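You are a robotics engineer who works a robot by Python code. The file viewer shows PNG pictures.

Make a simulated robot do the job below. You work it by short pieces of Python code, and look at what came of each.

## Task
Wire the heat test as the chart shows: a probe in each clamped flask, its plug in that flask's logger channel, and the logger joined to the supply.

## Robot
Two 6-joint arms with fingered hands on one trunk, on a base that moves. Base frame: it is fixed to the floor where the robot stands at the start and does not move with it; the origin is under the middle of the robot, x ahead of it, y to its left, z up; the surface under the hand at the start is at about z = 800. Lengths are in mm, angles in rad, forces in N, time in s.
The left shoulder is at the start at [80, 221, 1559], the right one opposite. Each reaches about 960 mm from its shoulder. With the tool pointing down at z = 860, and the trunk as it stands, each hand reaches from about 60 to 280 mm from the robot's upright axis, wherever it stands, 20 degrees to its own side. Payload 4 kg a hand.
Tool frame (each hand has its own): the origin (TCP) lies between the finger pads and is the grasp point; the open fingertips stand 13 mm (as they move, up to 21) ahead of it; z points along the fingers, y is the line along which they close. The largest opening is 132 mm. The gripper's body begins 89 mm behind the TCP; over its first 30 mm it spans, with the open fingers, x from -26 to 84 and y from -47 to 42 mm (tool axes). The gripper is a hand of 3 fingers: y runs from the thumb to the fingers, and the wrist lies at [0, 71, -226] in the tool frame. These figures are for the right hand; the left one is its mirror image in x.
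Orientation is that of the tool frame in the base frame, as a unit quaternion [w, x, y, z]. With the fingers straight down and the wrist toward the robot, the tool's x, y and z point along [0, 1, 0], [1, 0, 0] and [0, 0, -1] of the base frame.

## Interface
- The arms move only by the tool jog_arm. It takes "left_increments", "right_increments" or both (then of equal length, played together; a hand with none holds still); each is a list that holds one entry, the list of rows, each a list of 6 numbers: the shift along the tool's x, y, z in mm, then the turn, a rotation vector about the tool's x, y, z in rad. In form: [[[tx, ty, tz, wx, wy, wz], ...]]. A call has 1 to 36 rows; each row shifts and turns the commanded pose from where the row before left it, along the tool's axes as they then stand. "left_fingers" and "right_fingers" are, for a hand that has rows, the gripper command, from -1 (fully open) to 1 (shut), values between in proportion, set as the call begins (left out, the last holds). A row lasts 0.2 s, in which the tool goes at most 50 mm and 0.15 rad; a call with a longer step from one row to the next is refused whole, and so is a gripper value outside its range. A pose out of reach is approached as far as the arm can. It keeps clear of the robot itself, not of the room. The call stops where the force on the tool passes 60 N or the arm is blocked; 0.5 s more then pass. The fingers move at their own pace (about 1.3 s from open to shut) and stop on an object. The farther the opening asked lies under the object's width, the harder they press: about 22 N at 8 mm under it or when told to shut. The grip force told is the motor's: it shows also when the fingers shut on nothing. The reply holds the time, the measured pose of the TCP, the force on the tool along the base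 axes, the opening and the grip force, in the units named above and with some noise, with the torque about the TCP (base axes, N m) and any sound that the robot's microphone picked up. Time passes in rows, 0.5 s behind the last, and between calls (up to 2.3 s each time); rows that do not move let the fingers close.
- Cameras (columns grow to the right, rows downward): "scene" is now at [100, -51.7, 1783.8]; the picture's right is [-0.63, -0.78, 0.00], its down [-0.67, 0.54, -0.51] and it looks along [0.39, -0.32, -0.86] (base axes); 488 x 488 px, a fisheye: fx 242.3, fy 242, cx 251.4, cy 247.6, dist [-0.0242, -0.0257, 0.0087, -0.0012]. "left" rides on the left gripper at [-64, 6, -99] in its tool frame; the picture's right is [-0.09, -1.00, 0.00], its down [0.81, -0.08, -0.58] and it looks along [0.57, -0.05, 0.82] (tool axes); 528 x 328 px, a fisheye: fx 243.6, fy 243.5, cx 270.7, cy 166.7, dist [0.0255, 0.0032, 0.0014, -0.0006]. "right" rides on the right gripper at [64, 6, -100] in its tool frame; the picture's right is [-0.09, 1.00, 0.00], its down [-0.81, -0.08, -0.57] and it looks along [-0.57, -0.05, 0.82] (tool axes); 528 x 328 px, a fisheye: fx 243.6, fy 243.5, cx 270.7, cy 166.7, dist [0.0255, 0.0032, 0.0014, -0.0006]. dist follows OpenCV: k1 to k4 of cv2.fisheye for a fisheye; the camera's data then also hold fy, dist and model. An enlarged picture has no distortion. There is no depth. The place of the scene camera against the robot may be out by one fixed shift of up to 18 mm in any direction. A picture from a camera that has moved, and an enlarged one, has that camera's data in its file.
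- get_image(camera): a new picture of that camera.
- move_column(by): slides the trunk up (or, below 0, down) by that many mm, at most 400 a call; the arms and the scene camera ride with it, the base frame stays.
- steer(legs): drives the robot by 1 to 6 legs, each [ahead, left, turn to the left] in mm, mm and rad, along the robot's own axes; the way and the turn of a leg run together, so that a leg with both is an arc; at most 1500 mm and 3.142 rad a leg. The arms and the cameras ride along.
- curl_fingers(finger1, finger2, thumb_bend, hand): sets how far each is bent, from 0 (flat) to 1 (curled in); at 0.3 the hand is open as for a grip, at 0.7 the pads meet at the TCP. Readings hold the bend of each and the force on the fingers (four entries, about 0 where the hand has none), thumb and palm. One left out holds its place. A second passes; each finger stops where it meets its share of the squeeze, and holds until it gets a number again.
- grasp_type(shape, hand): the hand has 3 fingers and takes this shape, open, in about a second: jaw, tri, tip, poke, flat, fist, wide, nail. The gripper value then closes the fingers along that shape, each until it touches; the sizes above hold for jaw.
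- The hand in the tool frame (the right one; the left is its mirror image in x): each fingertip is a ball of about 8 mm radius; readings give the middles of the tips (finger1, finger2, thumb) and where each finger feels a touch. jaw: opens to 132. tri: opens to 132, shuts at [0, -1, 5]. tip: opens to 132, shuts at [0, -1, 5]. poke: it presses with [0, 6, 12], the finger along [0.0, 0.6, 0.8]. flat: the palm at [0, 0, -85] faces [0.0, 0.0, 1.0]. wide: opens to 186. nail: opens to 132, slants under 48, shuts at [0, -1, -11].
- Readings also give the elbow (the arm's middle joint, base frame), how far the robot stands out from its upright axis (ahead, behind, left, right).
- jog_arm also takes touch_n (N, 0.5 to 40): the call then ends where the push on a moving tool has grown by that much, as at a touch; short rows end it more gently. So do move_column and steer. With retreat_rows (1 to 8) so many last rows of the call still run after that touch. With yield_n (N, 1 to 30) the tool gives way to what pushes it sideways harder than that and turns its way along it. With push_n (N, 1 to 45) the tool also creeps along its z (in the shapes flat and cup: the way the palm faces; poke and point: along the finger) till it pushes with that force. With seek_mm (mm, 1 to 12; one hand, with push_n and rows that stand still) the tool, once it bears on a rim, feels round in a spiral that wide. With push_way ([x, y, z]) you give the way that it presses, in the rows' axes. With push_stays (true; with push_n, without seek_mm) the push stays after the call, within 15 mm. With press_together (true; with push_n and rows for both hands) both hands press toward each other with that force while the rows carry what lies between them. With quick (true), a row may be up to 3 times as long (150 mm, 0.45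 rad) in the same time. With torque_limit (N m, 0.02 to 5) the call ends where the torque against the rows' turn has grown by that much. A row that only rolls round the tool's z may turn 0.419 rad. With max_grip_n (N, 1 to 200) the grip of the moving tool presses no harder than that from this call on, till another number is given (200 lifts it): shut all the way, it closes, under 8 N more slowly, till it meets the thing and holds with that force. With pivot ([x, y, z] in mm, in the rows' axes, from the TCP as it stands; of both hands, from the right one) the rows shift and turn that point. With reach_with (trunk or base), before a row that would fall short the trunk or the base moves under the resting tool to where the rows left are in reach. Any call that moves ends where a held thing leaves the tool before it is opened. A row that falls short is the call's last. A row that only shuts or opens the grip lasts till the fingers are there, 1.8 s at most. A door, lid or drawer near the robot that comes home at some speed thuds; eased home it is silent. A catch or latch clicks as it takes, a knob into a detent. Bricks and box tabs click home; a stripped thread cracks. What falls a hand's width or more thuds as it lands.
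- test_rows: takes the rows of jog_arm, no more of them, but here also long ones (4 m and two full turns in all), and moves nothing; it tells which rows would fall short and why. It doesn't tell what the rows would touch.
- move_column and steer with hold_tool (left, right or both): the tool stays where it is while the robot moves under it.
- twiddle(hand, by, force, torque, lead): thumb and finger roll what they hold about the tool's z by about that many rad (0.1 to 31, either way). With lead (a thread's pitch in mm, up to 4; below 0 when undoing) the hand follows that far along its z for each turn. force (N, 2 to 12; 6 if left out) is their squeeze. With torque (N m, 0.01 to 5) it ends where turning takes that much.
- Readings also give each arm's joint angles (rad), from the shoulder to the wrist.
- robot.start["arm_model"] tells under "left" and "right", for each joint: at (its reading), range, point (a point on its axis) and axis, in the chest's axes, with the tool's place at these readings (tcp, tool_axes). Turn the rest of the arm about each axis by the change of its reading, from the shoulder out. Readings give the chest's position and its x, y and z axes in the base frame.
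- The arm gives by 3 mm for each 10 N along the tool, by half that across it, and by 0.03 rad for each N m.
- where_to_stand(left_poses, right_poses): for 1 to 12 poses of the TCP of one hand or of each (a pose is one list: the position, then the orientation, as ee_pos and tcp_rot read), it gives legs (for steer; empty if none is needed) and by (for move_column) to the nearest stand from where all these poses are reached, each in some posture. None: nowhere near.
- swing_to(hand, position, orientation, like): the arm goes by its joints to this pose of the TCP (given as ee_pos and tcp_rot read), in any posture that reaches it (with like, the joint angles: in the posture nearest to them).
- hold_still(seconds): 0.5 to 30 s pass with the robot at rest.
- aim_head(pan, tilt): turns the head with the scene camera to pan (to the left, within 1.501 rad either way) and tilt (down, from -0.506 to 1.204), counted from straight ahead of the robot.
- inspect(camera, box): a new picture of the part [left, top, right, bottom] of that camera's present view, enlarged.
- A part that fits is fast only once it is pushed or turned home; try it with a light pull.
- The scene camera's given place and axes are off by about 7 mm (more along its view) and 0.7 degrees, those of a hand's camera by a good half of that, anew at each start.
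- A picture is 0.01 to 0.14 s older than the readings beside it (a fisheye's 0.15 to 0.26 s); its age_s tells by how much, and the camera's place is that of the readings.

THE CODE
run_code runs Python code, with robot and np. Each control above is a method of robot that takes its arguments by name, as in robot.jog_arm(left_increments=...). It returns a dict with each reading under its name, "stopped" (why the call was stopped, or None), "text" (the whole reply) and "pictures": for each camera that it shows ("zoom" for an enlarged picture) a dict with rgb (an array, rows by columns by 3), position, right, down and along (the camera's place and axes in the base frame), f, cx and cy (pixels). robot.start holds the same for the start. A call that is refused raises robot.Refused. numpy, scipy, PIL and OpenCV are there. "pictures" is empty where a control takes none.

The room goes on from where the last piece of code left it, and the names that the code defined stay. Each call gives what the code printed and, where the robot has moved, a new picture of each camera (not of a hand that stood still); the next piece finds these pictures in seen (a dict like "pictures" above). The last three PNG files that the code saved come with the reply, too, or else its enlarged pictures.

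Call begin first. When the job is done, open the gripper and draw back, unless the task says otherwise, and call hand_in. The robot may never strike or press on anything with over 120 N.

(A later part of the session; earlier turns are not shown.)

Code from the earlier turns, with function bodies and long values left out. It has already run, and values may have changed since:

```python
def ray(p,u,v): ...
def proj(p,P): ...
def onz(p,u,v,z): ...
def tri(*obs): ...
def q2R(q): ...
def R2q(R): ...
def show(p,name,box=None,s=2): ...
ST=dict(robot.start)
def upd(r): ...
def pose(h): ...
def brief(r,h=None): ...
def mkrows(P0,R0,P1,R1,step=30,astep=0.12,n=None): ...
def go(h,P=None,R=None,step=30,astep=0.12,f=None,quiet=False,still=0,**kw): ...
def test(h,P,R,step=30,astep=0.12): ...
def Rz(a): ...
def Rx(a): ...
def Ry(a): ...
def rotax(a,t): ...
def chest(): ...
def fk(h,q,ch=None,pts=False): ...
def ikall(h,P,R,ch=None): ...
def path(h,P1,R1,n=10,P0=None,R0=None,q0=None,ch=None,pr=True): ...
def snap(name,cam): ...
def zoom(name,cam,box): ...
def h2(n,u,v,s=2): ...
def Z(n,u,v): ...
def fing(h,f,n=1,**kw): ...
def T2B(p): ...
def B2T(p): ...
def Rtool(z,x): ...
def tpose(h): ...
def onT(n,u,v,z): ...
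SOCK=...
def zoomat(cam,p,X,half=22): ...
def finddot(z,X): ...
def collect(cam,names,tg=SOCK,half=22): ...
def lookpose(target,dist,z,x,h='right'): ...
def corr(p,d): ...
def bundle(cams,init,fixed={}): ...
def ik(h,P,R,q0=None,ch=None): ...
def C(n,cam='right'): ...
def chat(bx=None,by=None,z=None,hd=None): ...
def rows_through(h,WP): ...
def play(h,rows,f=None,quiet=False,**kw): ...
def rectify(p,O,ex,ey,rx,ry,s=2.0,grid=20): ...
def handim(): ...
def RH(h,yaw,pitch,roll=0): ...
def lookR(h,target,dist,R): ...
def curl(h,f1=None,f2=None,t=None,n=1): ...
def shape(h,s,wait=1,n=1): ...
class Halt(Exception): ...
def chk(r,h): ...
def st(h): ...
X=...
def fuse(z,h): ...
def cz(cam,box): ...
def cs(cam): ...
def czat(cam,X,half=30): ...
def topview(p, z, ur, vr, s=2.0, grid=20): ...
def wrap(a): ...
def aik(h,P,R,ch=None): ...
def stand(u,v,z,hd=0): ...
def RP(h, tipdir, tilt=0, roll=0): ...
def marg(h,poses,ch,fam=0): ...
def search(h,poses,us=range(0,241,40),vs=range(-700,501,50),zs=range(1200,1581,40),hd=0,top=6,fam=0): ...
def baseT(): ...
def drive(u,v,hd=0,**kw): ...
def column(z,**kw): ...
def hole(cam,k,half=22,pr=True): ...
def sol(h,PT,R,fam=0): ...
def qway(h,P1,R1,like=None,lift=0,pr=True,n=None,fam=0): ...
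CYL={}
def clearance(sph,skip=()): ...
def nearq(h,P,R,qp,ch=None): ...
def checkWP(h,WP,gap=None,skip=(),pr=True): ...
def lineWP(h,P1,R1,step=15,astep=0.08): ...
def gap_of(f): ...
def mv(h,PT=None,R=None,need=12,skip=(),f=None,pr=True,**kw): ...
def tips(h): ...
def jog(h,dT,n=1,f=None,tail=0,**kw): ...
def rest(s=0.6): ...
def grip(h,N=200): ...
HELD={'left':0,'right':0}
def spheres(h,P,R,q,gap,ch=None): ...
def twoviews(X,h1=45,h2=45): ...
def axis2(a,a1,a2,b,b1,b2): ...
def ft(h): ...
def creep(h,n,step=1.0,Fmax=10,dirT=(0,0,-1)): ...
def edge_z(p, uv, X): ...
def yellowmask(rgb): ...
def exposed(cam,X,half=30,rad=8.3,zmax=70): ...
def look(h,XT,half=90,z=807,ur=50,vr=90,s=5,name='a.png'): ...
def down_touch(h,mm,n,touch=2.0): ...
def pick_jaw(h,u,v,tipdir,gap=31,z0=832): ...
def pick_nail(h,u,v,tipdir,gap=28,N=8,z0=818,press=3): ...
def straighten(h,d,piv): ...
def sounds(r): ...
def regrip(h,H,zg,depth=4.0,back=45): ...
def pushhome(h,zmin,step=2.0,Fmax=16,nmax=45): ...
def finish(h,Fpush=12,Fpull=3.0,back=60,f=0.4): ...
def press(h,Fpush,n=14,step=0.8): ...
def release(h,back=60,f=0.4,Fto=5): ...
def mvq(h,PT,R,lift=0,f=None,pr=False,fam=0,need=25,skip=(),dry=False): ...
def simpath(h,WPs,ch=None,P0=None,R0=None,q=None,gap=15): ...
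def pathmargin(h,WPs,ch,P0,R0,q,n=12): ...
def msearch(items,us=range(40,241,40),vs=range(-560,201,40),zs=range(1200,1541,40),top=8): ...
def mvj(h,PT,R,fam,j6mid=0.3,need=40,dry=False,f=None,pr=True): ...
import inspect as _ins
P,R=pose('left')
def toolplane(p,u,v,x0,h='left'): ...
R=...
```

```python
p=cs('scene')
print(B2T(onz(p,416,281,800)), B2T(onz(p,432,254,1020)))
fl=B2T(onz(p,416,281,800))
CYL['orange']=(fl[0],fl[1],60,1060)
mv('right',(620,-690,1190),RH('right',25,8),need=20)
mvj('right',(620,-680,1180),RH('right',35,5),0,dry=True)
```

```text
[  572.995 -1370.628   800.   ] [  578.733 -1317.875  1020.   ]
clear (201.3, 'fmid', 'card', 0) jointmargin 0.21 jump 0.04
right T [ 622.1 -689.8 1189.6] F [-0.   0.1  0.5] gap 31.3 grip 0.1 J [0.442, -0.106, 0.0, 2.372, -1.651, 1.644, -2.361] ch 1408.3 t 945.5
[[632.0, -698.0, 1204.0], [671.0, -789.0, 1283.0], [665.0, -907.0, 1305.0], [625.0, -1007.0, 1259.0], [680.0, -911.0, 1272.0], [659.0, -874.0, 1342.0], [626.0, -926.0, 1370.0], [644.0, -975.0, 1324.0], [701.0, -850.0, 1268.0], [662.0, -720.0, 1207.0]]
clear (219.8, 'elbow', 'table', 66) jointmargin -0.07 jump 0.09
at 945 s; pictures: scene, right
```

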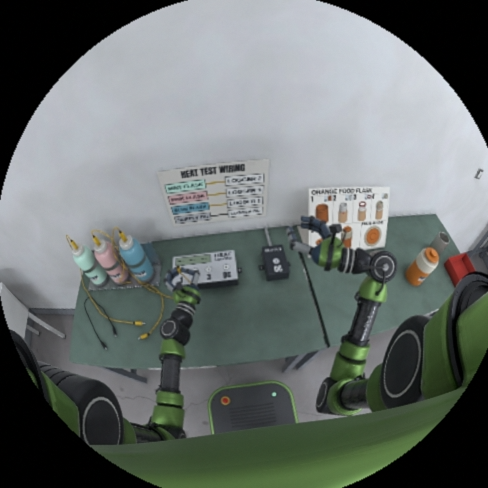

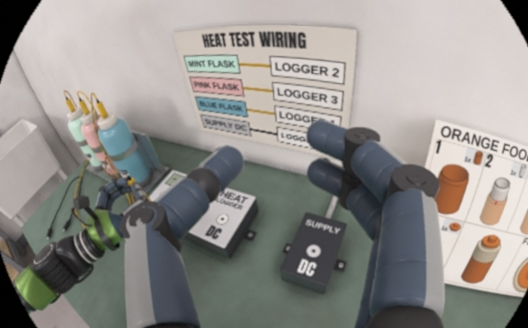

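```python
mvj('right',(620,-680,1180),RH('right',35,5),0)
mv('right',(690,-540,980),RH('right',55,5),need=20)
mv('right',(690,-490,905),RH('right',60,5),need=12)
rest(0.5); st('left')
P,R=pose('left'); X=P+R@np.array([5,-1,-8])
a,b=twoviews(X,40,40)
```

```text
[[632.0, -698.0, 1204.0], [671.0, -789.0, 1283.0], [665.0, -907.0, 1305.0], [625.0, -1007.0, 1259.0], [680.0, -911.0, 1272.0], [659.0, -874.0, 1342.0], [626.0, -926.0, 1370.0], [644.0, -975.0, 1324.0], [701.0, -850.0, 1268.0], [662.0, -720.0, 1207.0]]
clear (219.8, 'elbow', 'table', 66) jointmargin -0.07 jump 0.09
right T [ 618.  -679.7 1179.7] F [ 0.5 -0.4 -0.4] gap 31.3 grip 0.0 J [0.459, -0.061, 0.0, 2.251, 1.627, -1.765, 0.67] ch 1409.1 t 966.1
clear (100.9, 'wrist', 'supply', 16) jointmargin 0.25 jump 0.07
right T [ 691.2 -539.9  977.4] F [-0.4 -0.1 -1.2] gap 31.3 grip 0.1 J [0.091, 0.14, 0.0, 1.41, 1.501, -1.745, 0.017] ch 1408.0 t 968.4
clear (27.9, 'fmid', 'logger', 5) jointmargin 0.27 jump 0.07
right T [ 689.6 -489.2  907.5] F [-0.5 -0.8  0. ] gap 31.3 grip 0.0 J [-0.012, 0.244, 0.0, 1.061, 1.466, -1.707, -0.223] ch 1408.0 t 969.4
left T [ 690.  -319.8  961.3] F [ 0.4  0.6 -0.3] gap 7.2 grip 12.1 J [-0.096, -0.286, 0.0, 1.745, 1.869, -0.361, -0.321] ch 1408.0 t 969.9
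at 970 s; pictures: scene, right, a.png
```

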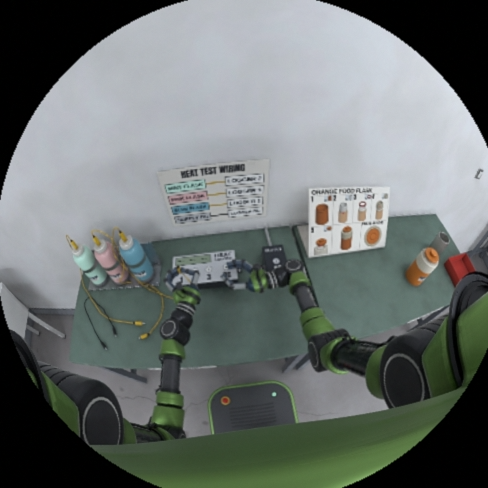

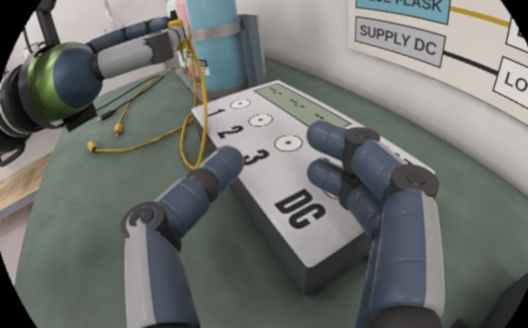

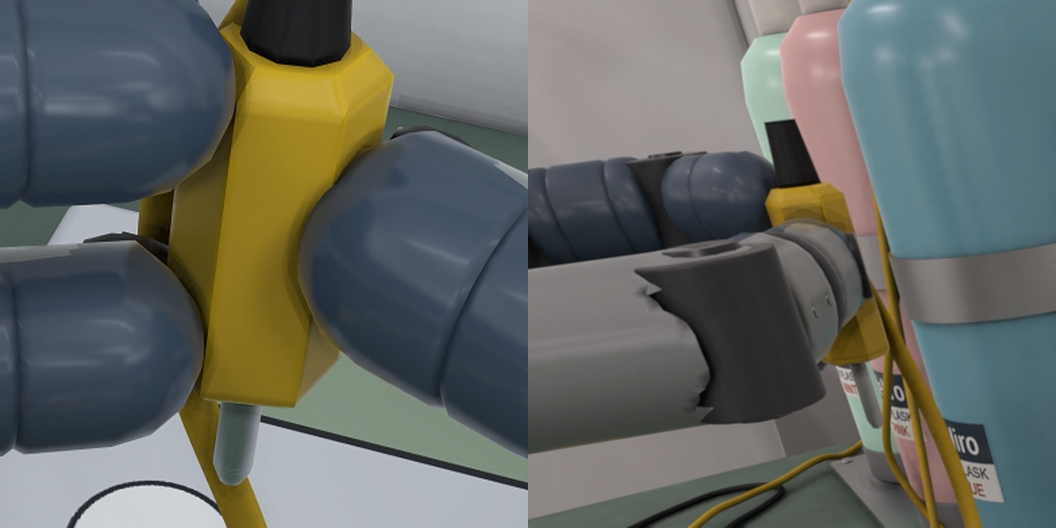

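```python
grip('left',8)
P,R=pose('left'); X=P+R@np.array([2,-1,-8])
a,b=twoviews(X,55,45)
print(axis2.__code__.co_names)
```

```text
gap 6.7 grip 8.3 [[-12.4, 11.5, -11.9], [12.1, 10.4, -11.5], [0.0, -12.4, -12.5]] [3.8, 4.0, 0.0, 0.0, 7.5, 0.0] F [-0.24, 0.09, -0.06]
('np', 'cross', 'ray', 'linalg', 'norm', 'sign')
at 971 s; pictures: scene, a.png
```

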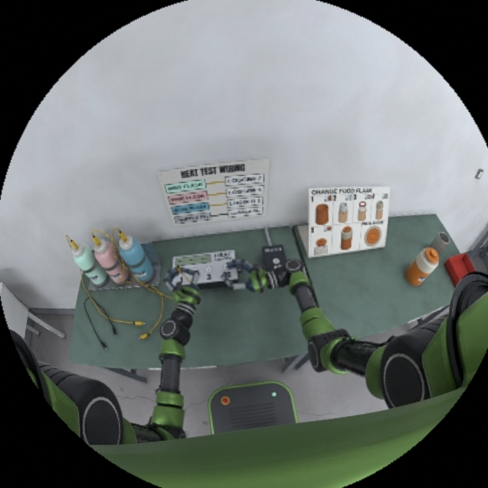

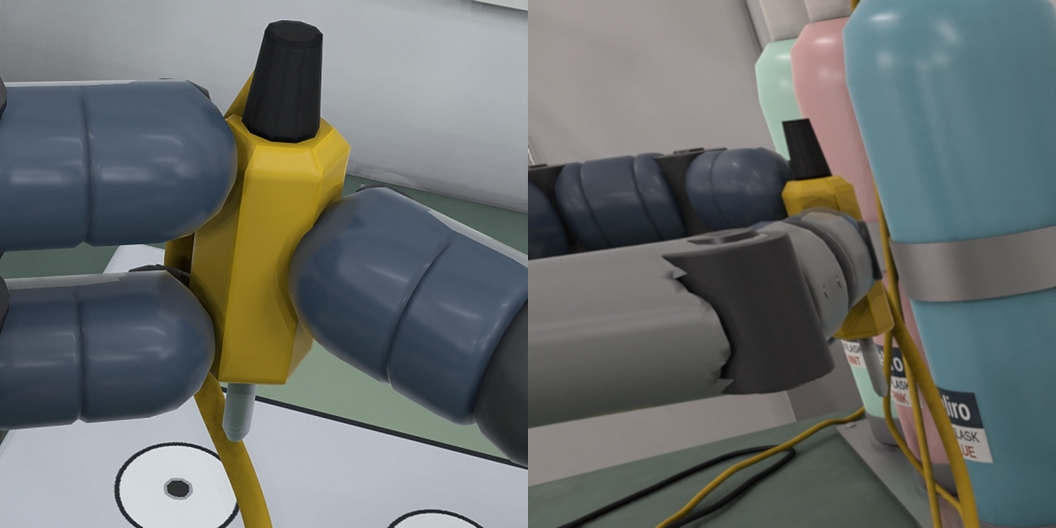

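```python
def T3(a,pa,b,pb):
    r=tri((a,*pa),(b,*pb))
    return r
top=T3(a,(294,33),b,(267,121)); tip=T3(a,(234,440),b,(354,396))
print(top,tip)
top=np.array(top[0] if isinstance(top,tuple) else top); tip=np.array(tip[0] if isinstance(tip,tuple) else tip)
P,R=pose('left')
print('tool top',R.T@(top-P),'tip',R.T@(tip-P),'len',np.linalg.norm(top-tip))
d=(tip-top)/np.linalg.norm(tip-top); print(d, np.degrees(np.arccos(-d[2])))
print(axis2(a,(294,33),(234,440),b,(267,121),(354,396)))
print('hole1',B2T(onz(a,178,488,854.5)), B2T(SOCK['ch1']))
```

```text
(array([ 618.557, -436.474,  985.943]), [0.59, 0.59]) (array([ 617.393, -436.624,  932.325]), [0.64, 0.64])
tool top [-24.533  -0.81   -5.407] tip [29.087 -1.092 -6.437] len 53.630798884076306
[-0.022 -0.003 -1.   ] 1.2534231291356075
[-0.018 -0.004 -1.   ]
hole1 [ 742.434 -304.206  854.5  ] [ 741.68  -305.211  854.573]
at 971 s; pictures: none, as the robot has not moved
```

```python
TIP={'left':R.T@(tip-P)}
straighten('left',d,TIP['left'])
def tipT(h):
    P,R=pose(h); return B2T(P+R@TIP[h])
def tipto(h,XT,n=None,**kw):
    dT=np.array(XT,float)-tipT(h)
    if n is None: n=max(1,int(np.ceil(np.linalg.norm(dT)/12)))
    r=jog(h,dT,n,tail=1,**kw); print('tip',tipT(h).round(1),'stopped',r.get('stopped') if isinstance(r,dict) else r); return r
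tipto('left',(690,-300,872))
tipto('left',(742.2,-304.6,863))
st('left')
a,b=twoviews(T2B(np.array([742.2,-304.6,862])),40,35)
```

```text
tip [ 689.5 -301.9  872.4] stopped None
tip [ 741.4 -303.2  863.3] stopped None
left T [ 746.9 -300.7  892.5] F [-0.2  0.3 -0.3] gap 6.8 grip 7.9 J [-0.023, -0.077, 0.0, 1.328, 2.204, -0.527, -0.716] ch 1408.0 t 975.8
at 976 s; pictures: scene, left, a.png
```

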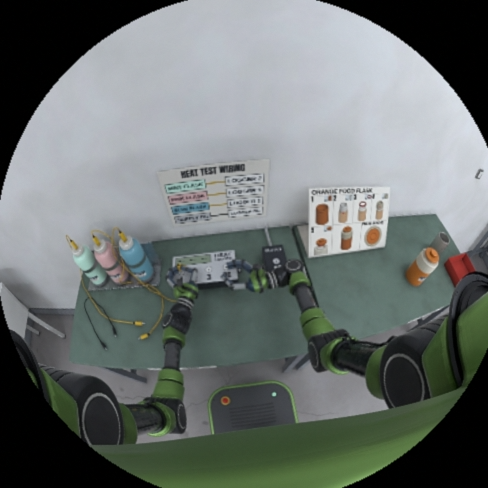

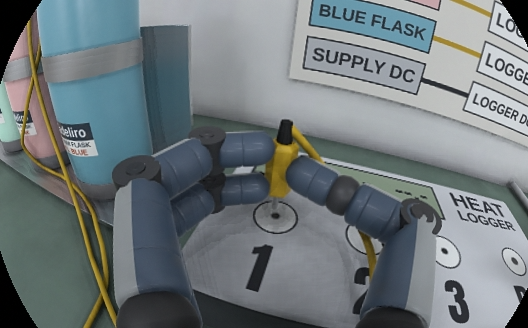

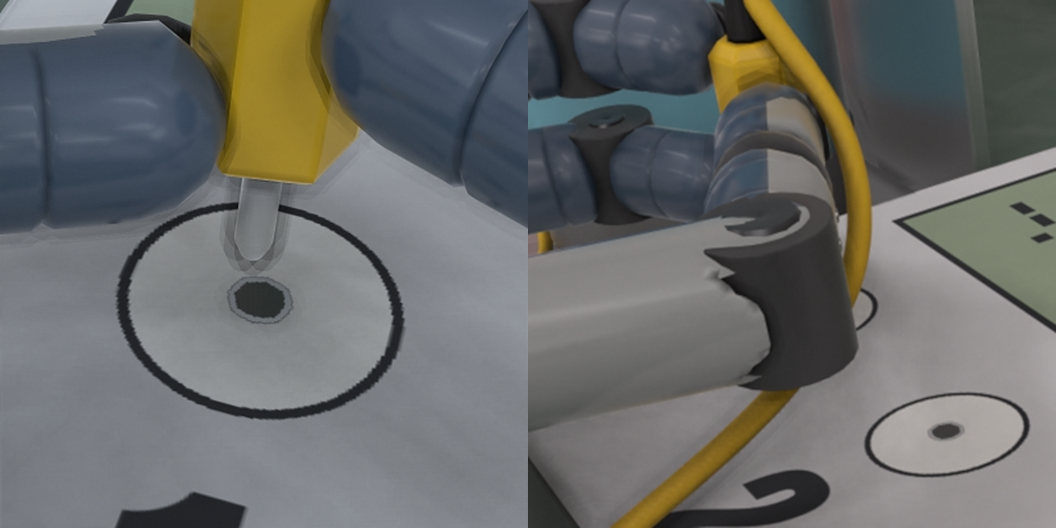

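```python
P,R=pose('left'); tb=P+R@TIP['left']
print('pred tip px',proj(a,tb))
H=onz(a,260,300,854.5); print('hole',B2T(H).round(2),'tip',B2T(tb).round(2))
def nearray(p,u,v,X):
    d=np.array(ray(p,u,v)); o=np.array(p['position']); d=d/np.linalg.norm(d)
    return o+d*((X-o)@d)
t2=nearray(a,254,262,tb); print('tip on ray',B2T(t2).round(2),'offset',(B2T(H)-B2T(t2)).round(2))
```

```text
pred tip px [250.474 249.76 ]
hole [ 744.33 -304.33  854.5 ] tip [ 741.45 -303.2   863.29]
Traceback (most recent call last):
  File "code158", line 7, in <module>
    t2=nearray(a,254,262,tb); print('tip on ray',B2T(t2).round(2),'offset',(B2T(H)-B2T(t2)).round(2))
  File "code158", line 6, in nearray
    return o+d*((X-o)@d)
                ~~~~~^~
ValueError: matmul: Input operand 1 has a mismatch in its core dimension 0, with gufunc signature (n?,k),(k,m?)->(n?,m?) (size 2 is different from 3)
at 976 s; pictures: none, as the robot has not moved
```

```python
def nearray(p,u,v,X):
    o,d=ray(p,u,v); d=np.array(d)/np.linalg.norm(d); o=np.array(o)
    return o+d*((X-o)@d)
t2=nearray(a,254,262,tb); off=(B2T(H)-B2T(t2)); print('tip on ray',B2T(t2).round(2),'offset',off.round(2))
TIP['left']=R.T@(t2-P)
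jog('left',(off[0]*0.8,off[1],-5),3,tail=2)
print(tipT('left'))
a,b=twoviews(T2B(np.array([742.2,-304.6,858])),30,35)
```

```text
tip on ray [ 740.81 -303.76  862.57] offset [ 3.52 -0.57 -8.07]
[ 744.021 -303.191  856.779]
at 977 s; pictures: scene, left, a.png
```

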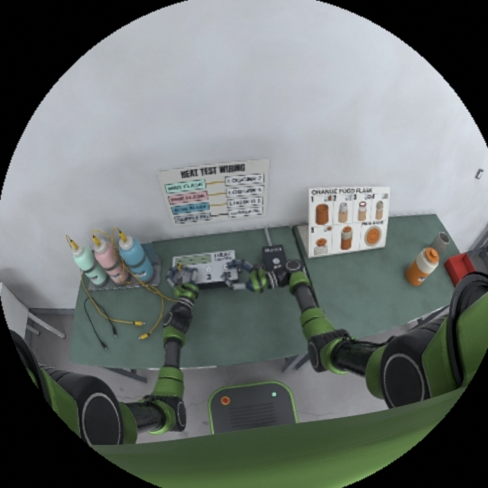

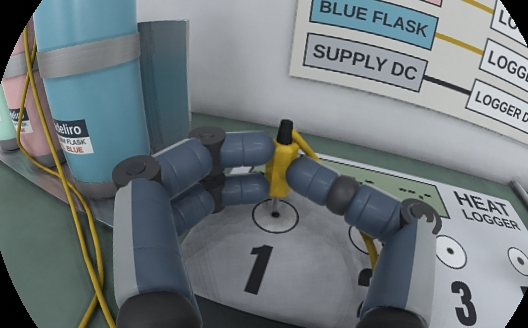

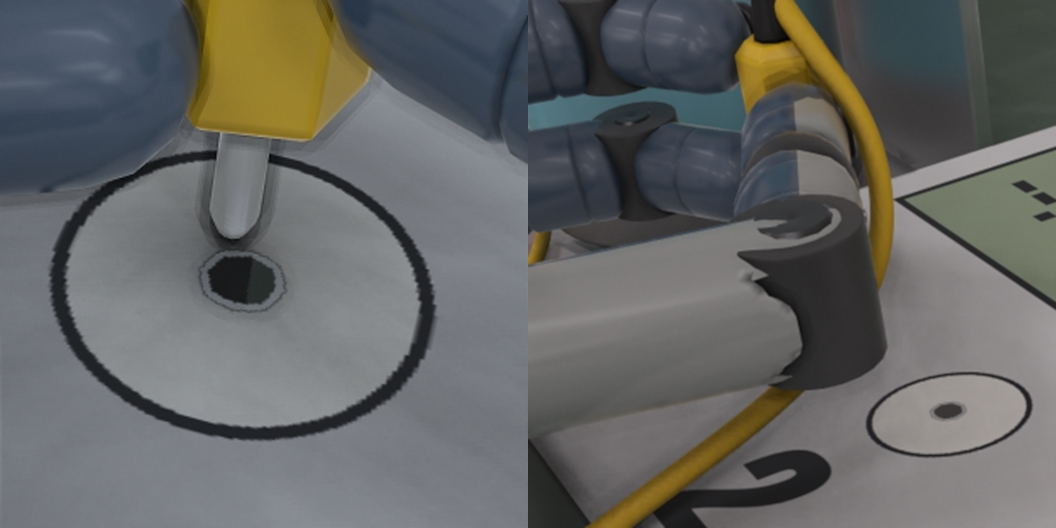

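```python
jog('left',(-1.0,-1.1,0),1,tail=2)
def creep2(h,n,step=0.8,Fmax=2.5):
    for i in range(n):
        r=jog(h,(0,0,-step),1,tail=3)
        F=B2T(np.array(ST.get(h+'_mean force',ST[h+'_ft_force'])))
        print(tipT(h).round(1),F.round(1),ST[h+'_finger_gap'],sounds(r))
        if F[2]>Fmax or r.get('stopped'): break
creep2('left',5,0.9,1.5)
a,b=twoviews(T2B(np.array([742.2,-304.6,858])),30,35)
```

```text
[ 743.7 -304.4  855.7] [0.2 0.1 1.6] 6.6 []
at 979 s; pictures: scene, a.png
```

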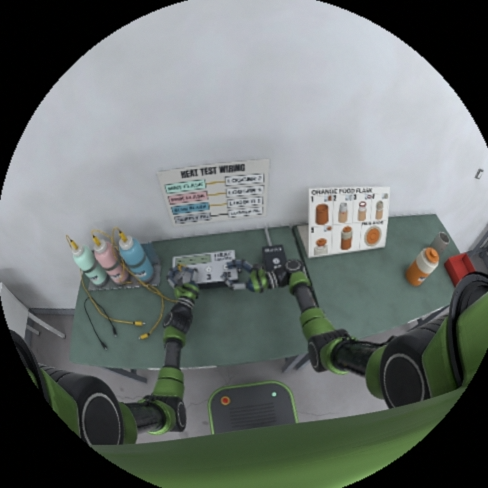

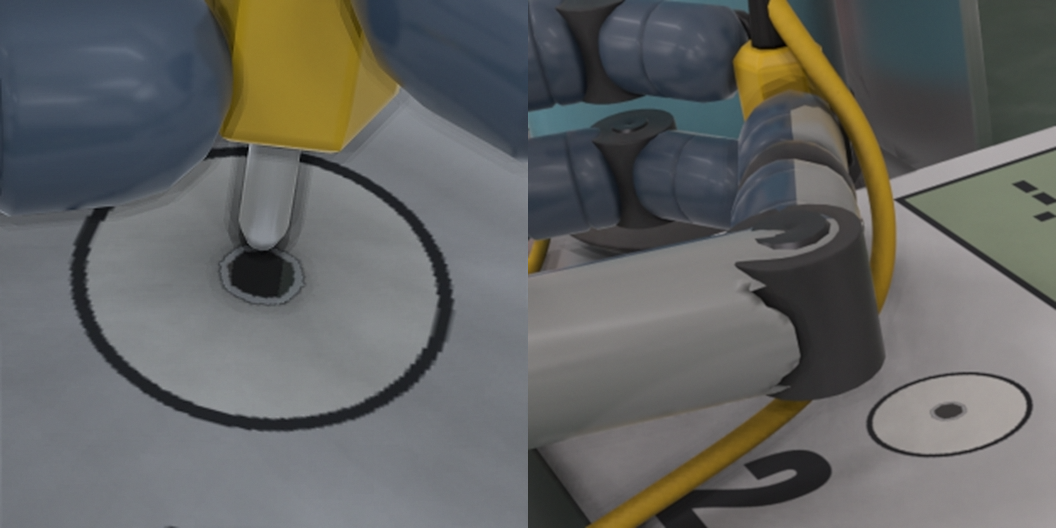

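```python
jog('left',(0,0,1.2),1,tail=1)
jog('left',(-2.7,-0.5,0),1,tail=2)
creep2('left',7,0.9,1.5)
a,b=twoviews(T2B(np.array([742.2,-304.6,858])),30,35)
```

```text
[ 740.7 -306.   856.5] [ 0.2 -0.2  0.4] 6.6 []
[ 741.9 -306.   855.1] [ 0.1 -0.1 -0.4] 6.6 []
[ 739.6 -305.4  853.5] [ 0.1 -0.1  0. ] 6.6 []
[ 740.3 -304.6  854.2] [-0.  -0.3  0.8] 6.6 []
[ 740.2 -304.6  853.7] [-0.1 -0.6  1. ] 6.6 []
[ 740.1 -305.5  852.7] [-0.3 -0.1  2. ] 6.6 []
at 985 s; pictures: scene, left, a.png
```

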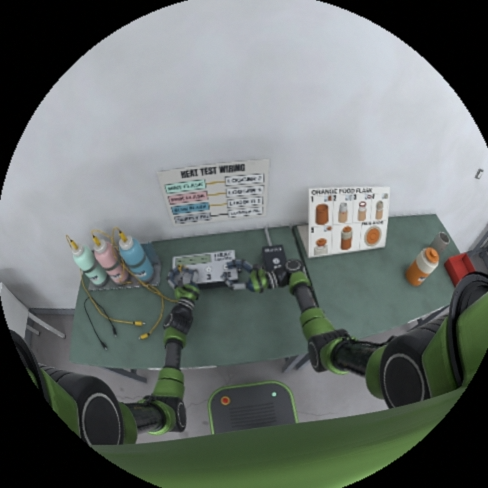

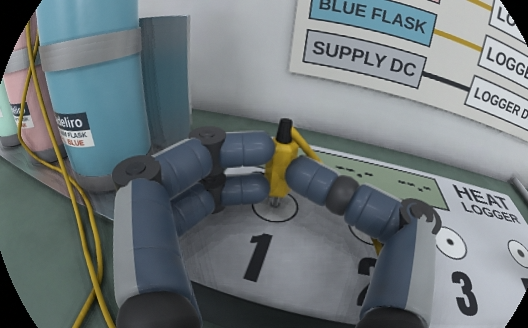

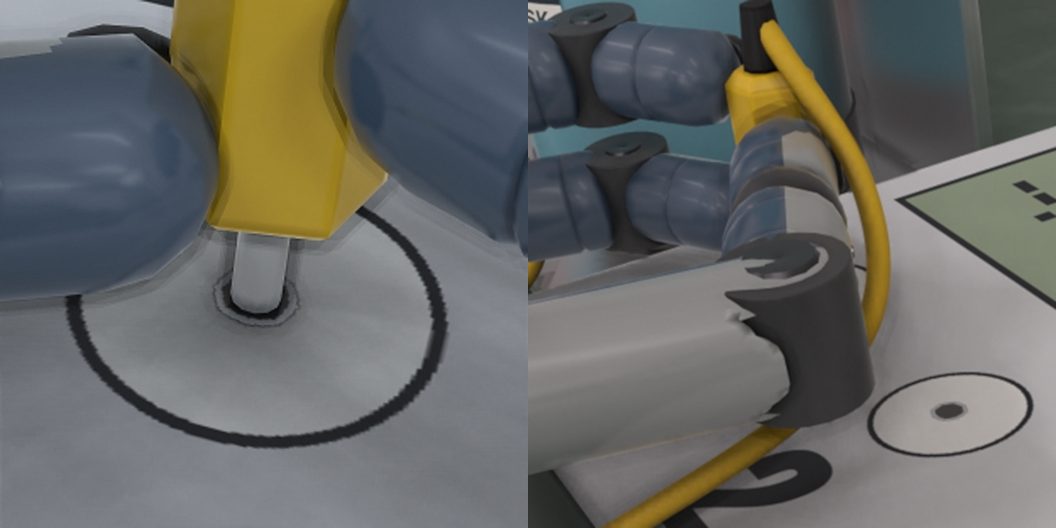

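```python
creep2('left',7,0.9,6.0)
print(ST['left_finger forces'],ST['left_touch'],ST['left_fingertips'])
a,b=twoviews(T2B(np.array([742.2,-304.6,862])),40,40)
```

```text
[ 741.5 -305.7  851.3] [-0.2  0.3  3.4] 6.6 []
[ 740.1 -306.1  849.7] [-0.4  0.2  2.8] 6.6 []
[ 739.9 -305.9  849.4] [0.  0.5 2.3] 6.6 []
[ 740.3 -306.3  847.9] [0.1 0.2 2.5] 6.6 []
[ 741.1 -305.8  847.2] [ 0.2 -0.1  4.1] 6.6 []
[ 741.  -305.9  846.7] [-0.2  0.   4.5] 6.6 []
[ 739.5 -305.5  845.9] [-0.5  0.2  5.6] 6.6 []
[2.9, 4.3, 0.0, 0.0, 5.3, 0.1] [[-11.1, 5.5, -5.2], [14.1, 5.0, -5.7], [-0.2, -6.7, -8.8]] [[-12.4, 11.5, -11.9], [11.6, 11.0, -11.3], [-0.4, -12.0, -13.6]]
at 992 s; pictures: scene, left, a.png
```

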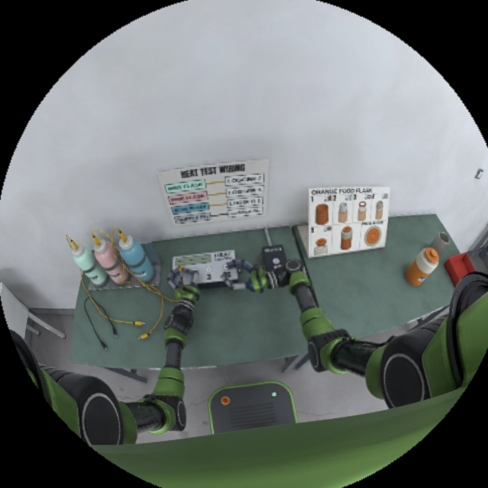

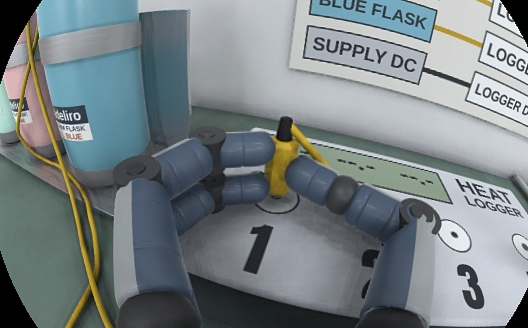

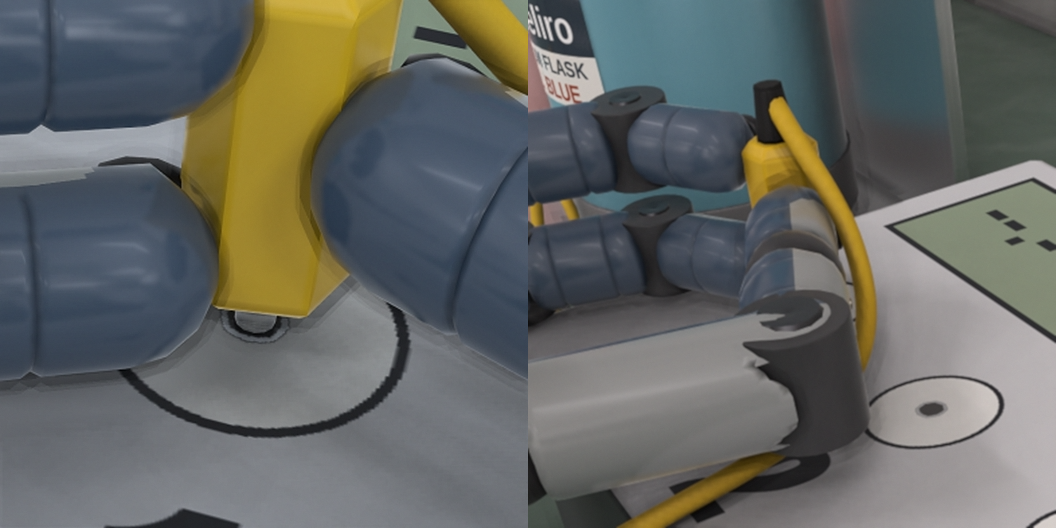

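```python
jog('left',(0,0,0.8),1,tail=3); print(ft('left'))
r=fing('left',1-24/66,4); print(sounds(r) if r else None); st('left')
jog('left',(3.6,1.0,8.5),3,tail=2); st('left')
a,b=twoviews(T2B(np.array([742.2,-304.6,876])),60,50)
```

```text
z 875.9 Fmean [-0.1  0.1  3.7] gap 6.6 [3.0, 4.0, 0.1, 0.0, 5.4, 0.0]
{'stopped': None, 'text': 'time_s: 993.0\nleft_ee_pos: [681.4, -427.7, 875.9]\nleft_tcp_rot: [0.713, -0.029, 0.7, 0.032]\nleft_ft_force: [-0.3, 0.3, 3.2]\nleft_mean force: [-0.11, 0.1, 3.71]\nleft_moment: [0.05, 0.03, -0.01]\nleft_finger_gap: 6.6\nleft_gripper_force: 7.8\nleft_shape: nail\nleft_bend: [0.73, 0.73, 0.55]\nleft_finger forces: [3.0, 4.0, 0.1, 0.0, 5.4, 0.0]\nleft_fingertips: [[-12.4, 11.5, -11.9], [11.6, 11.0, -11.3], [-0.4, -12.0, -13.6]]\nleft_touch: [[-11.1, 5.1, -4.8], [13.6, 4.0, -5.1], [-0.2, -6.4, -8.5]]\nleft_joint angles: [-0.028, -0.056, 0.0, 1.26, 2.274, -0.555, -0.796]\nleft_elbow: [151.5, -320.2, 1033.8]\nright_ee_pos: [592.7, -602.6, 908.5]\nright_tcp_rot: [-0.286, 0.669, 0.312, 0.611]\nright_ft_force: [-0.5, -0.7, -0.3]\nright_mean force: [-0.21, 0.23, 0.09]\nright_moment: [0.02, 0.0, 0.0]\nright_finger_gap: 31.3\nright_gripper_force: 0.1\nright_shape: jaw\nright_bend: [0.6, 0.6, 0.61]\nright_finger forces: [0.0, 0.0, 0.1, 0.1, 0.1, 0.0]\nright_fingertips: [[11.8, 24.1, 5.3], [-11.9, 23.2, 5.7], [-0.4, -25.4, 4.3]]\nright_joint angles: [-0.014, 0.241, 0.0, 1.068, 1.464, -1.705, -0.216]\nright_elbow: [185.9, -767.0, 1054.6]\ntrunk travel left (down, up): [-661.0, 179.0]\nrobot x, y, heading: [18.5, -515.7, -0.17]\nstands out: [642.0, 290.0, 294.0, 294.0]\nchest position: [19.8, -519.7, 1409.0]\nchest axes: [[0.9857, -0.1687, -0.0017], [0.1687, 0.9857, 0.0001], [0.0017, -0.0003, 1.0]]\nhead pan, tilt: [-0.15, 0.902]', 'time_s': 993.0, 'left_ee_pos':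 [681.4, -427.7, 875.9], 'left_tcp_rot': [0.713, -0.029, 0.7, 0.032], 'left_ft_force': [-0.3, 0.3, 3.2], 'left_mean force': [-0.11, 0.1, 3.71], 'left_moment': [0.05, 0.03, -0.01], 'left_finger_gap': 6.6, 'left_gripper_force': 7.8, 'left_shape': 'nail', 'left_bend': [0.73, 0.73, 0.55], 'left_finger forces': [3.0, 4.0, 0.1, 0.0, 5.4, 0.0], 'left_fingertips': [[-12.4, 11.5, -11.9], [11.6, 11.0, -11.3], [-0.4, -12.0, -13.6]], 'left_touch': [[-11.1, 5.1, -4.8], [13.6, 4.0, -5.1], [-0.2, -6.4, -8.5]], 'left_joint angles': [-0.028, -0.056, 0.0, 1.26, 2.274, -0.555, -0.796], 'left_elbow': [151.5, -320.2, 1033.8], 'right_ee_pos': [592.7, -602.6, 908.5], 'right_tcp_rot': [-0.286, 0.669, 0.312, 0.611], 'right_ft_force': [-0.5, -0.7, -0.3], 'right_mean force': [-0.21, 0.23, 0.09], 'right_moment': [0.02, 0.0, 0.0], 'right_finger_gap': 31.3, 'right_gripper_force': 0.1, 'right_shape': 'jaw', 'right_bend': [0.6, 0.6, 0.61], 'right_finger forces': [0.0, 0.0, 0.1, 0.1, 0.1, 0.0], 'right_fingertips': [[11.8, 24.1, 5.3], [-11.9, 23.2, 5.7], [-0.4, -25.4, 4.3]], 'right_joint angles': [-0.014, 0.241, 0.0, 1.068, 1.464, -1.705, -0.216], 'right_elbow': [185.9, -767.0, 1054.6], 'trunk travel left (down, up)': [-661.0, 179.0], 'robot x, y, heading': [18.5, -515.7, -0.17], 'stands out': [642.0, 290.0, 294.0, 294.0], 'chest position': [19.8, -519.7, 1409.0], 'chest axes': [[0.9857, -0.1687, -0.0017], [0.1687, 0.9857, 0.0001], [0.0017, -0.0003, 1.0]], 'head pan, tilt': [-0.15, 0.902], 'pictures': {}}
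[]
left T [ 745.1 -302.9  877.2] F [-0.6  1.2  0.7] gap 24.4 grip 0.1 J [-0.028, -0.058, 0.0, 1.255, 2.286, -0.56, -0.808] ch 1409.0 t 994.9
left T [ 749.8 -302.   884. ] F [-0.5 -1.1  0.4] gap 23.8 grip 0.0 J [-0.026, -0.056, 0.0, 1.281, 2.251, -0.546, -0.768] ch 1407.9 t 996.1
at 996 s; pictures: scene, left, a.png
```

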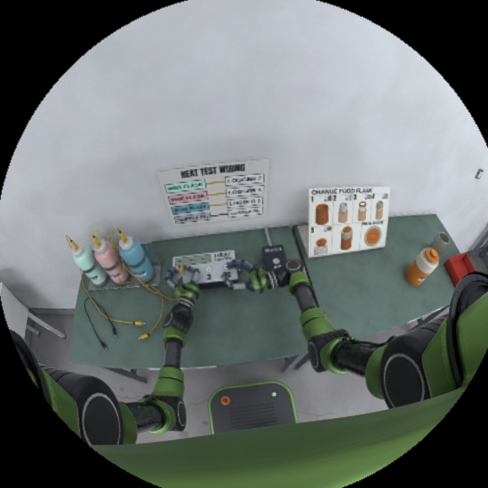

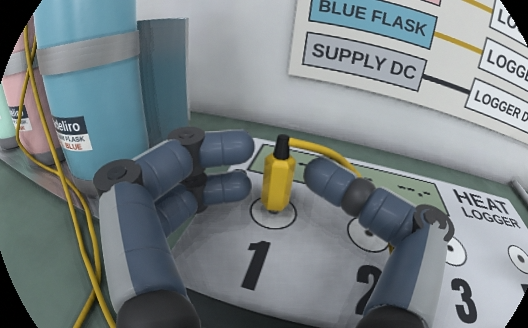

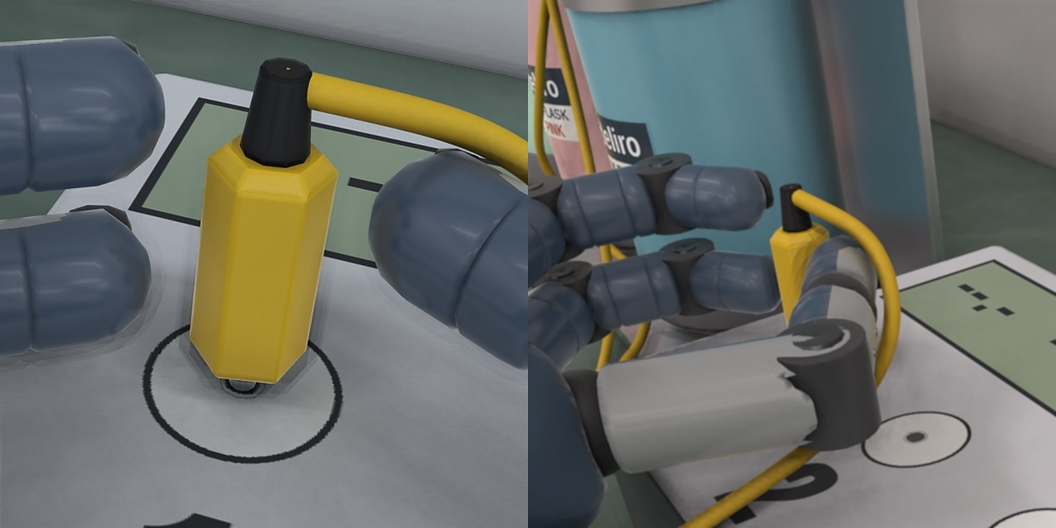

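```python
def ftq(h):
    F=B2T(np.array(ST.get(h+'_mean force',ST[h+'_ft_force']))); P,R=pose(h)
    print('T',B2T(P).round(1),'F',F.round(1),'gap',ST[h+'_finger_gap'],'grip',ST[h+'_gripper_force'],ST[h+'_finger forces'],ST.get(h+'_touch'))
upd(robot.jog_arm(left_increments=[[[0.]*6]*8],left_fingers=1.0,max_grip_n=7)); ftq('left')
grip('left',200); ftq('left')
a,b=twoviews(T2B(np.array([742.2,-304.6,876])),60,50)
```

```text
T [ 749.6 -302.1  884.1] F [-0.6 -0.1  0.1] gap 7.0 grip 5.1 [2.1, 3.5, 0.0, 0.0, 5.5, 0.0] [[-7.1, 6.9, -8.9], [11.0, 7.6, -7.7], [0.4, -7.4, -8.6]]
gap 7.5 grip 4.8 [[-11.4, 10.9, -11.3], [11.8, 12.7, -10.9], [0.1, -13.2, -11.1]] [2.2, 3.6, 0.0, 0.0, 5.4, 0.1] F [-0.39, -0.01, 0.47]
T [ 749.6 -302.1  884.1] F [-0.4 -0.1  0.5] gap 7.5 grip 4.8 [2.2, 3.6, 0.0, 0.0, 5.4, 0.1] [[-7.1, 6.9, -8.4], [10.3, 7.9, -8.7], [-0.4, -7.3, -7.9]]
at 1000 s; pictures: scene, left, a.png
```

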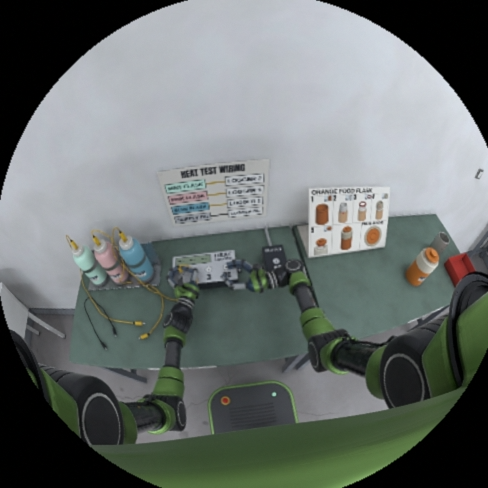

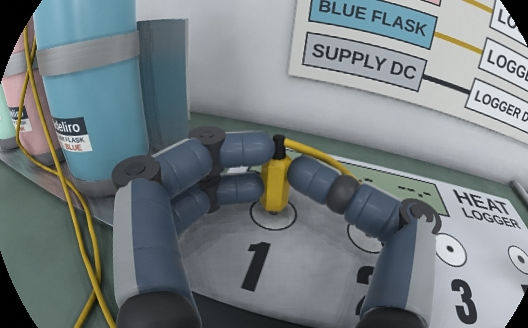

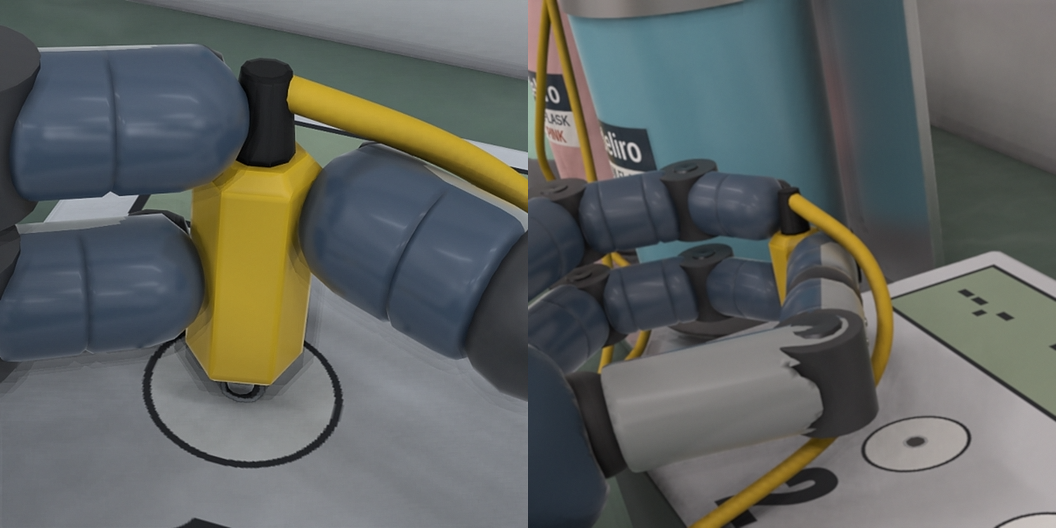

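```python
def push2(h,n,step=0.8,Fmax=14,stop_on_snap=False):
    for i in range(n):
        r=jog(h,(0,0,-step),1,tail=3)
        F=B2T(np.array(ST.get(h+'_mean force',ST[h+'_ft_force']))); P,R=pose(h); s=sounds(r)
        print(round(P[2],1),F.round(1),ST[h+'_finger_gap'],ST[h+'_gripper_force'],s,end=' | ')
        if F[2]>Fmax or r.get('stopped') or (stop_on_snap and s): break
    print()
push2('left',10,0.8,12); ftq('left')
a,b=twoviews(T2B(np.array([742.2,-304.6,872])),60,50)
```

```text
883.9 [-0.1  0.9  2.6] 7.4 4.8 [] | 883.6 [-0.7  0.8  4.6] 7.4 5.1 [] | 884.5 [-1.8  1.   5.5] 7.4 5.0 [] | 884.1 [-1.3  0.6  7.4] 7.4 5.2 [] | 883.8 [-1.7  0.9  7.4] 6.9 4.9 [] | 883.0 [-2.   0.8  9.6] 6.7 5.2 [] | 882.9 [-2.3  0.1  9.9] 6.3 5.1 [] | 882.7 [-2.1  0.1 12. ] 6.3 4.4 [] | 
T [ 750.9 -303.8  882.7] F [-2.1  0.1 12. ] gap 6.3 grip 4.4 [8.0, 4.5, 0.1, 0.0, 6.3, 0.1] [[-7.1, 7.4, -7.5], [10.5, 8.2, -8.2], [0.7, -5.6, -8.5]]
at 1007 s; pictures: scene, a.png
```

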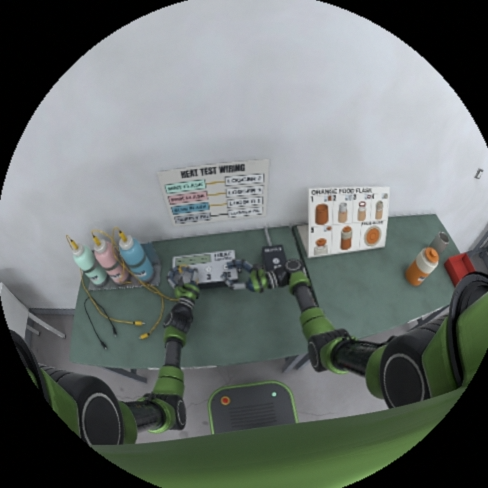

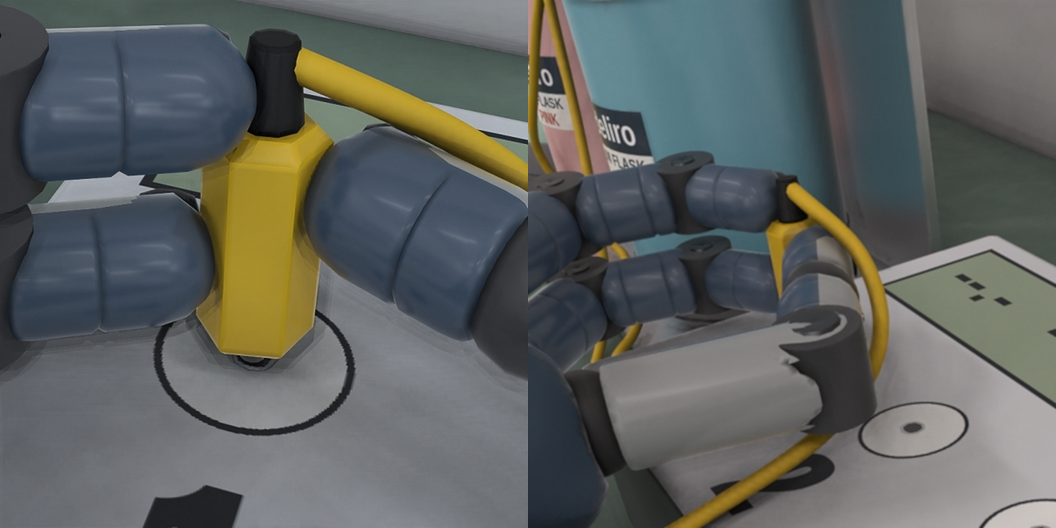

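```python
top,res=tri((a,275,40),(b,259,178)); print(B2T(top).round(1),res)
for z in (854.5,855.5): print('hole',B2T(onz(a,254,354,z)).round(1))
print('hole2 right cam',B2T(onz(b,912-528,427,855)).round(1),B2T(SOCK['ch2']))
P,R=pose('left'); print(B2T(R[:,0]).round(3),B2T(R[:,2]).round(3))
```

```text
[ 743.3 -302.3  900.5] [0.03, 0.03]
hole [ 743.7 -304.6  854.5]
hole [ 742.7 -304.7  855.5]
hole2 right cam [ 742.5 -358.4  855. ] [ 741.972 -360.279  854.393]
[ 0.025  0.013 -1.   ] [0.966 0.258 0.027]
at 1007 s; pictures: none, as the robot has not moved
```

```python
r=jog('left',(-1.2,-1.5,0),2,tail=3); print(sounds(r)); ftq('left')
push2('left',8,0.8,18,stop_on_snap=True); ftq('left')
a,b=twoviews(T2B(np.array([742.2,-304.6,872])),60,50)
```

```text
[]
T [ 749.6 -303.5  882.7] F [-0.9  1.5 10.9] gap 6.3 grip 4.4 [8.3, 4.8, 0.1, 0.1, 5.0, 0.0] [[-7.6, 7.3, -6.3], [10.5, 8.3, -6.8], [0.0, -6.0, -8.4]]
879.1 [-0.7  2.4  8.1] 5.9 5.3 [] | 879.5 [-0.7  1.8  8.1] 5.9 5.2 ['heard: snap'] | 
T [ 747.7 -304.3  879.5] F [-0.7  1.8  8.1] gap 5.9 grip 5.2 [6.4, 3.8, 0.0, 0.0, 4.7, 0.1] [[-6.7, 6.8, -5.8], [11.6, 8.2, -6.5], [-0.8, -6.1, -8.3]]
at 1010 s; pictures: scene, left, a.png
```

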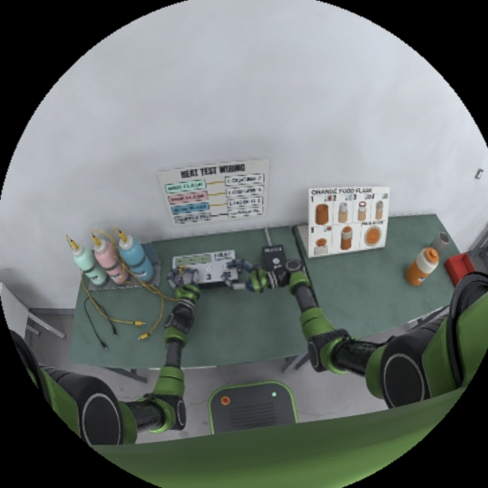

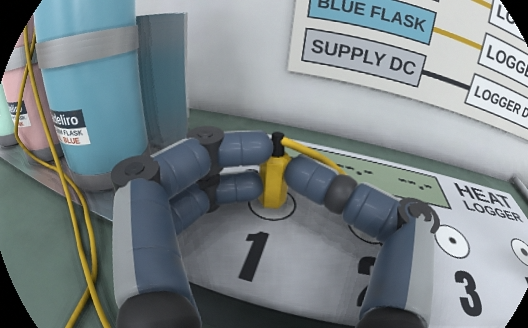

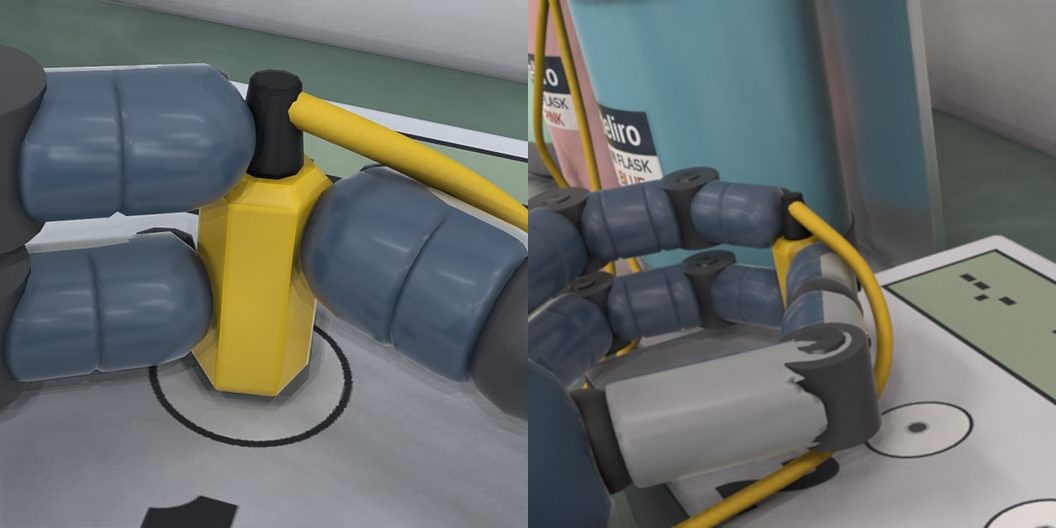

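```python
push2('left',6,0.8,13); ftq('left')
def unload(h,Fto=2.0):
    for i in range(14):
        F=B2T(np.array(ST.get(h+'_mean force',ST[h+'_ft_force'])))
        if F[2]<Fto: break
        r=jog(h,(0,0,1.0 if F[2]>5 else 0.6),1,tail=2); s=sounds(r)
        if s: print(s)
    ftq(h)
unload('left',4)
r=fing('left',1-26/66,4); print(sounds(r))
P,R=pose('left'); zT=B2T(R[:,2]); 
r=jog('left',(-zT[0]*45,-zT[1]*45,3),5,tail=2); print(sounds(r)); HELD['left']=0; st('left')
a,b=twoviews(T2B(np.array([742.2,-304.6,872])),60,50)
```

```text
879.4 [-0.8  0.2  6.9] 5.9 4.8 [] | 877.7 [-0.9  0.5  8.8] 5.9 5.1 [] | 877.6 [-1.4  1.1  9.6] 5.9 4.6 [] | 877.7 [-1.8  1.8 11.6] 5.9 4.8 [] | 877.6 [-2.7  0.8 14.1] 6.0 5.5 [] | 
T [ 749.5 -304.   877.6] F [-2.7  0.8 14.1] gap 6.0 grip 5.5 [12.4, 5.2, 0.1, 0.0, 5.7, 0.0] [[-6.5, 7.5, -4.7], [10.3, 7.9, -7.7], [0.4, -5.5, -7.9]]
T [ 748.2 -302.5  877.9] F [-0.4  0.6  3.4] gap 6.0 grip 5.0 [3.7, 3.7, 0.0, 0.0, 4.8, 0.1] [[-6.7, 7.3, -8.1], [12.0, 8.3, -7.2], [-0.2, -5.9, -9.0]]
[]
[]
left T [ 705.5 -315.1  880. ] F [0.1 0.4 0.2] gap 25.7 grip 0.0 J [-0.073, -0.164, 0.0, 1.374, 2.34, -0.522, -0.852] ch 1409.3 t 1021.4
at 1021 s; pictures: scene, left, a.png
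```

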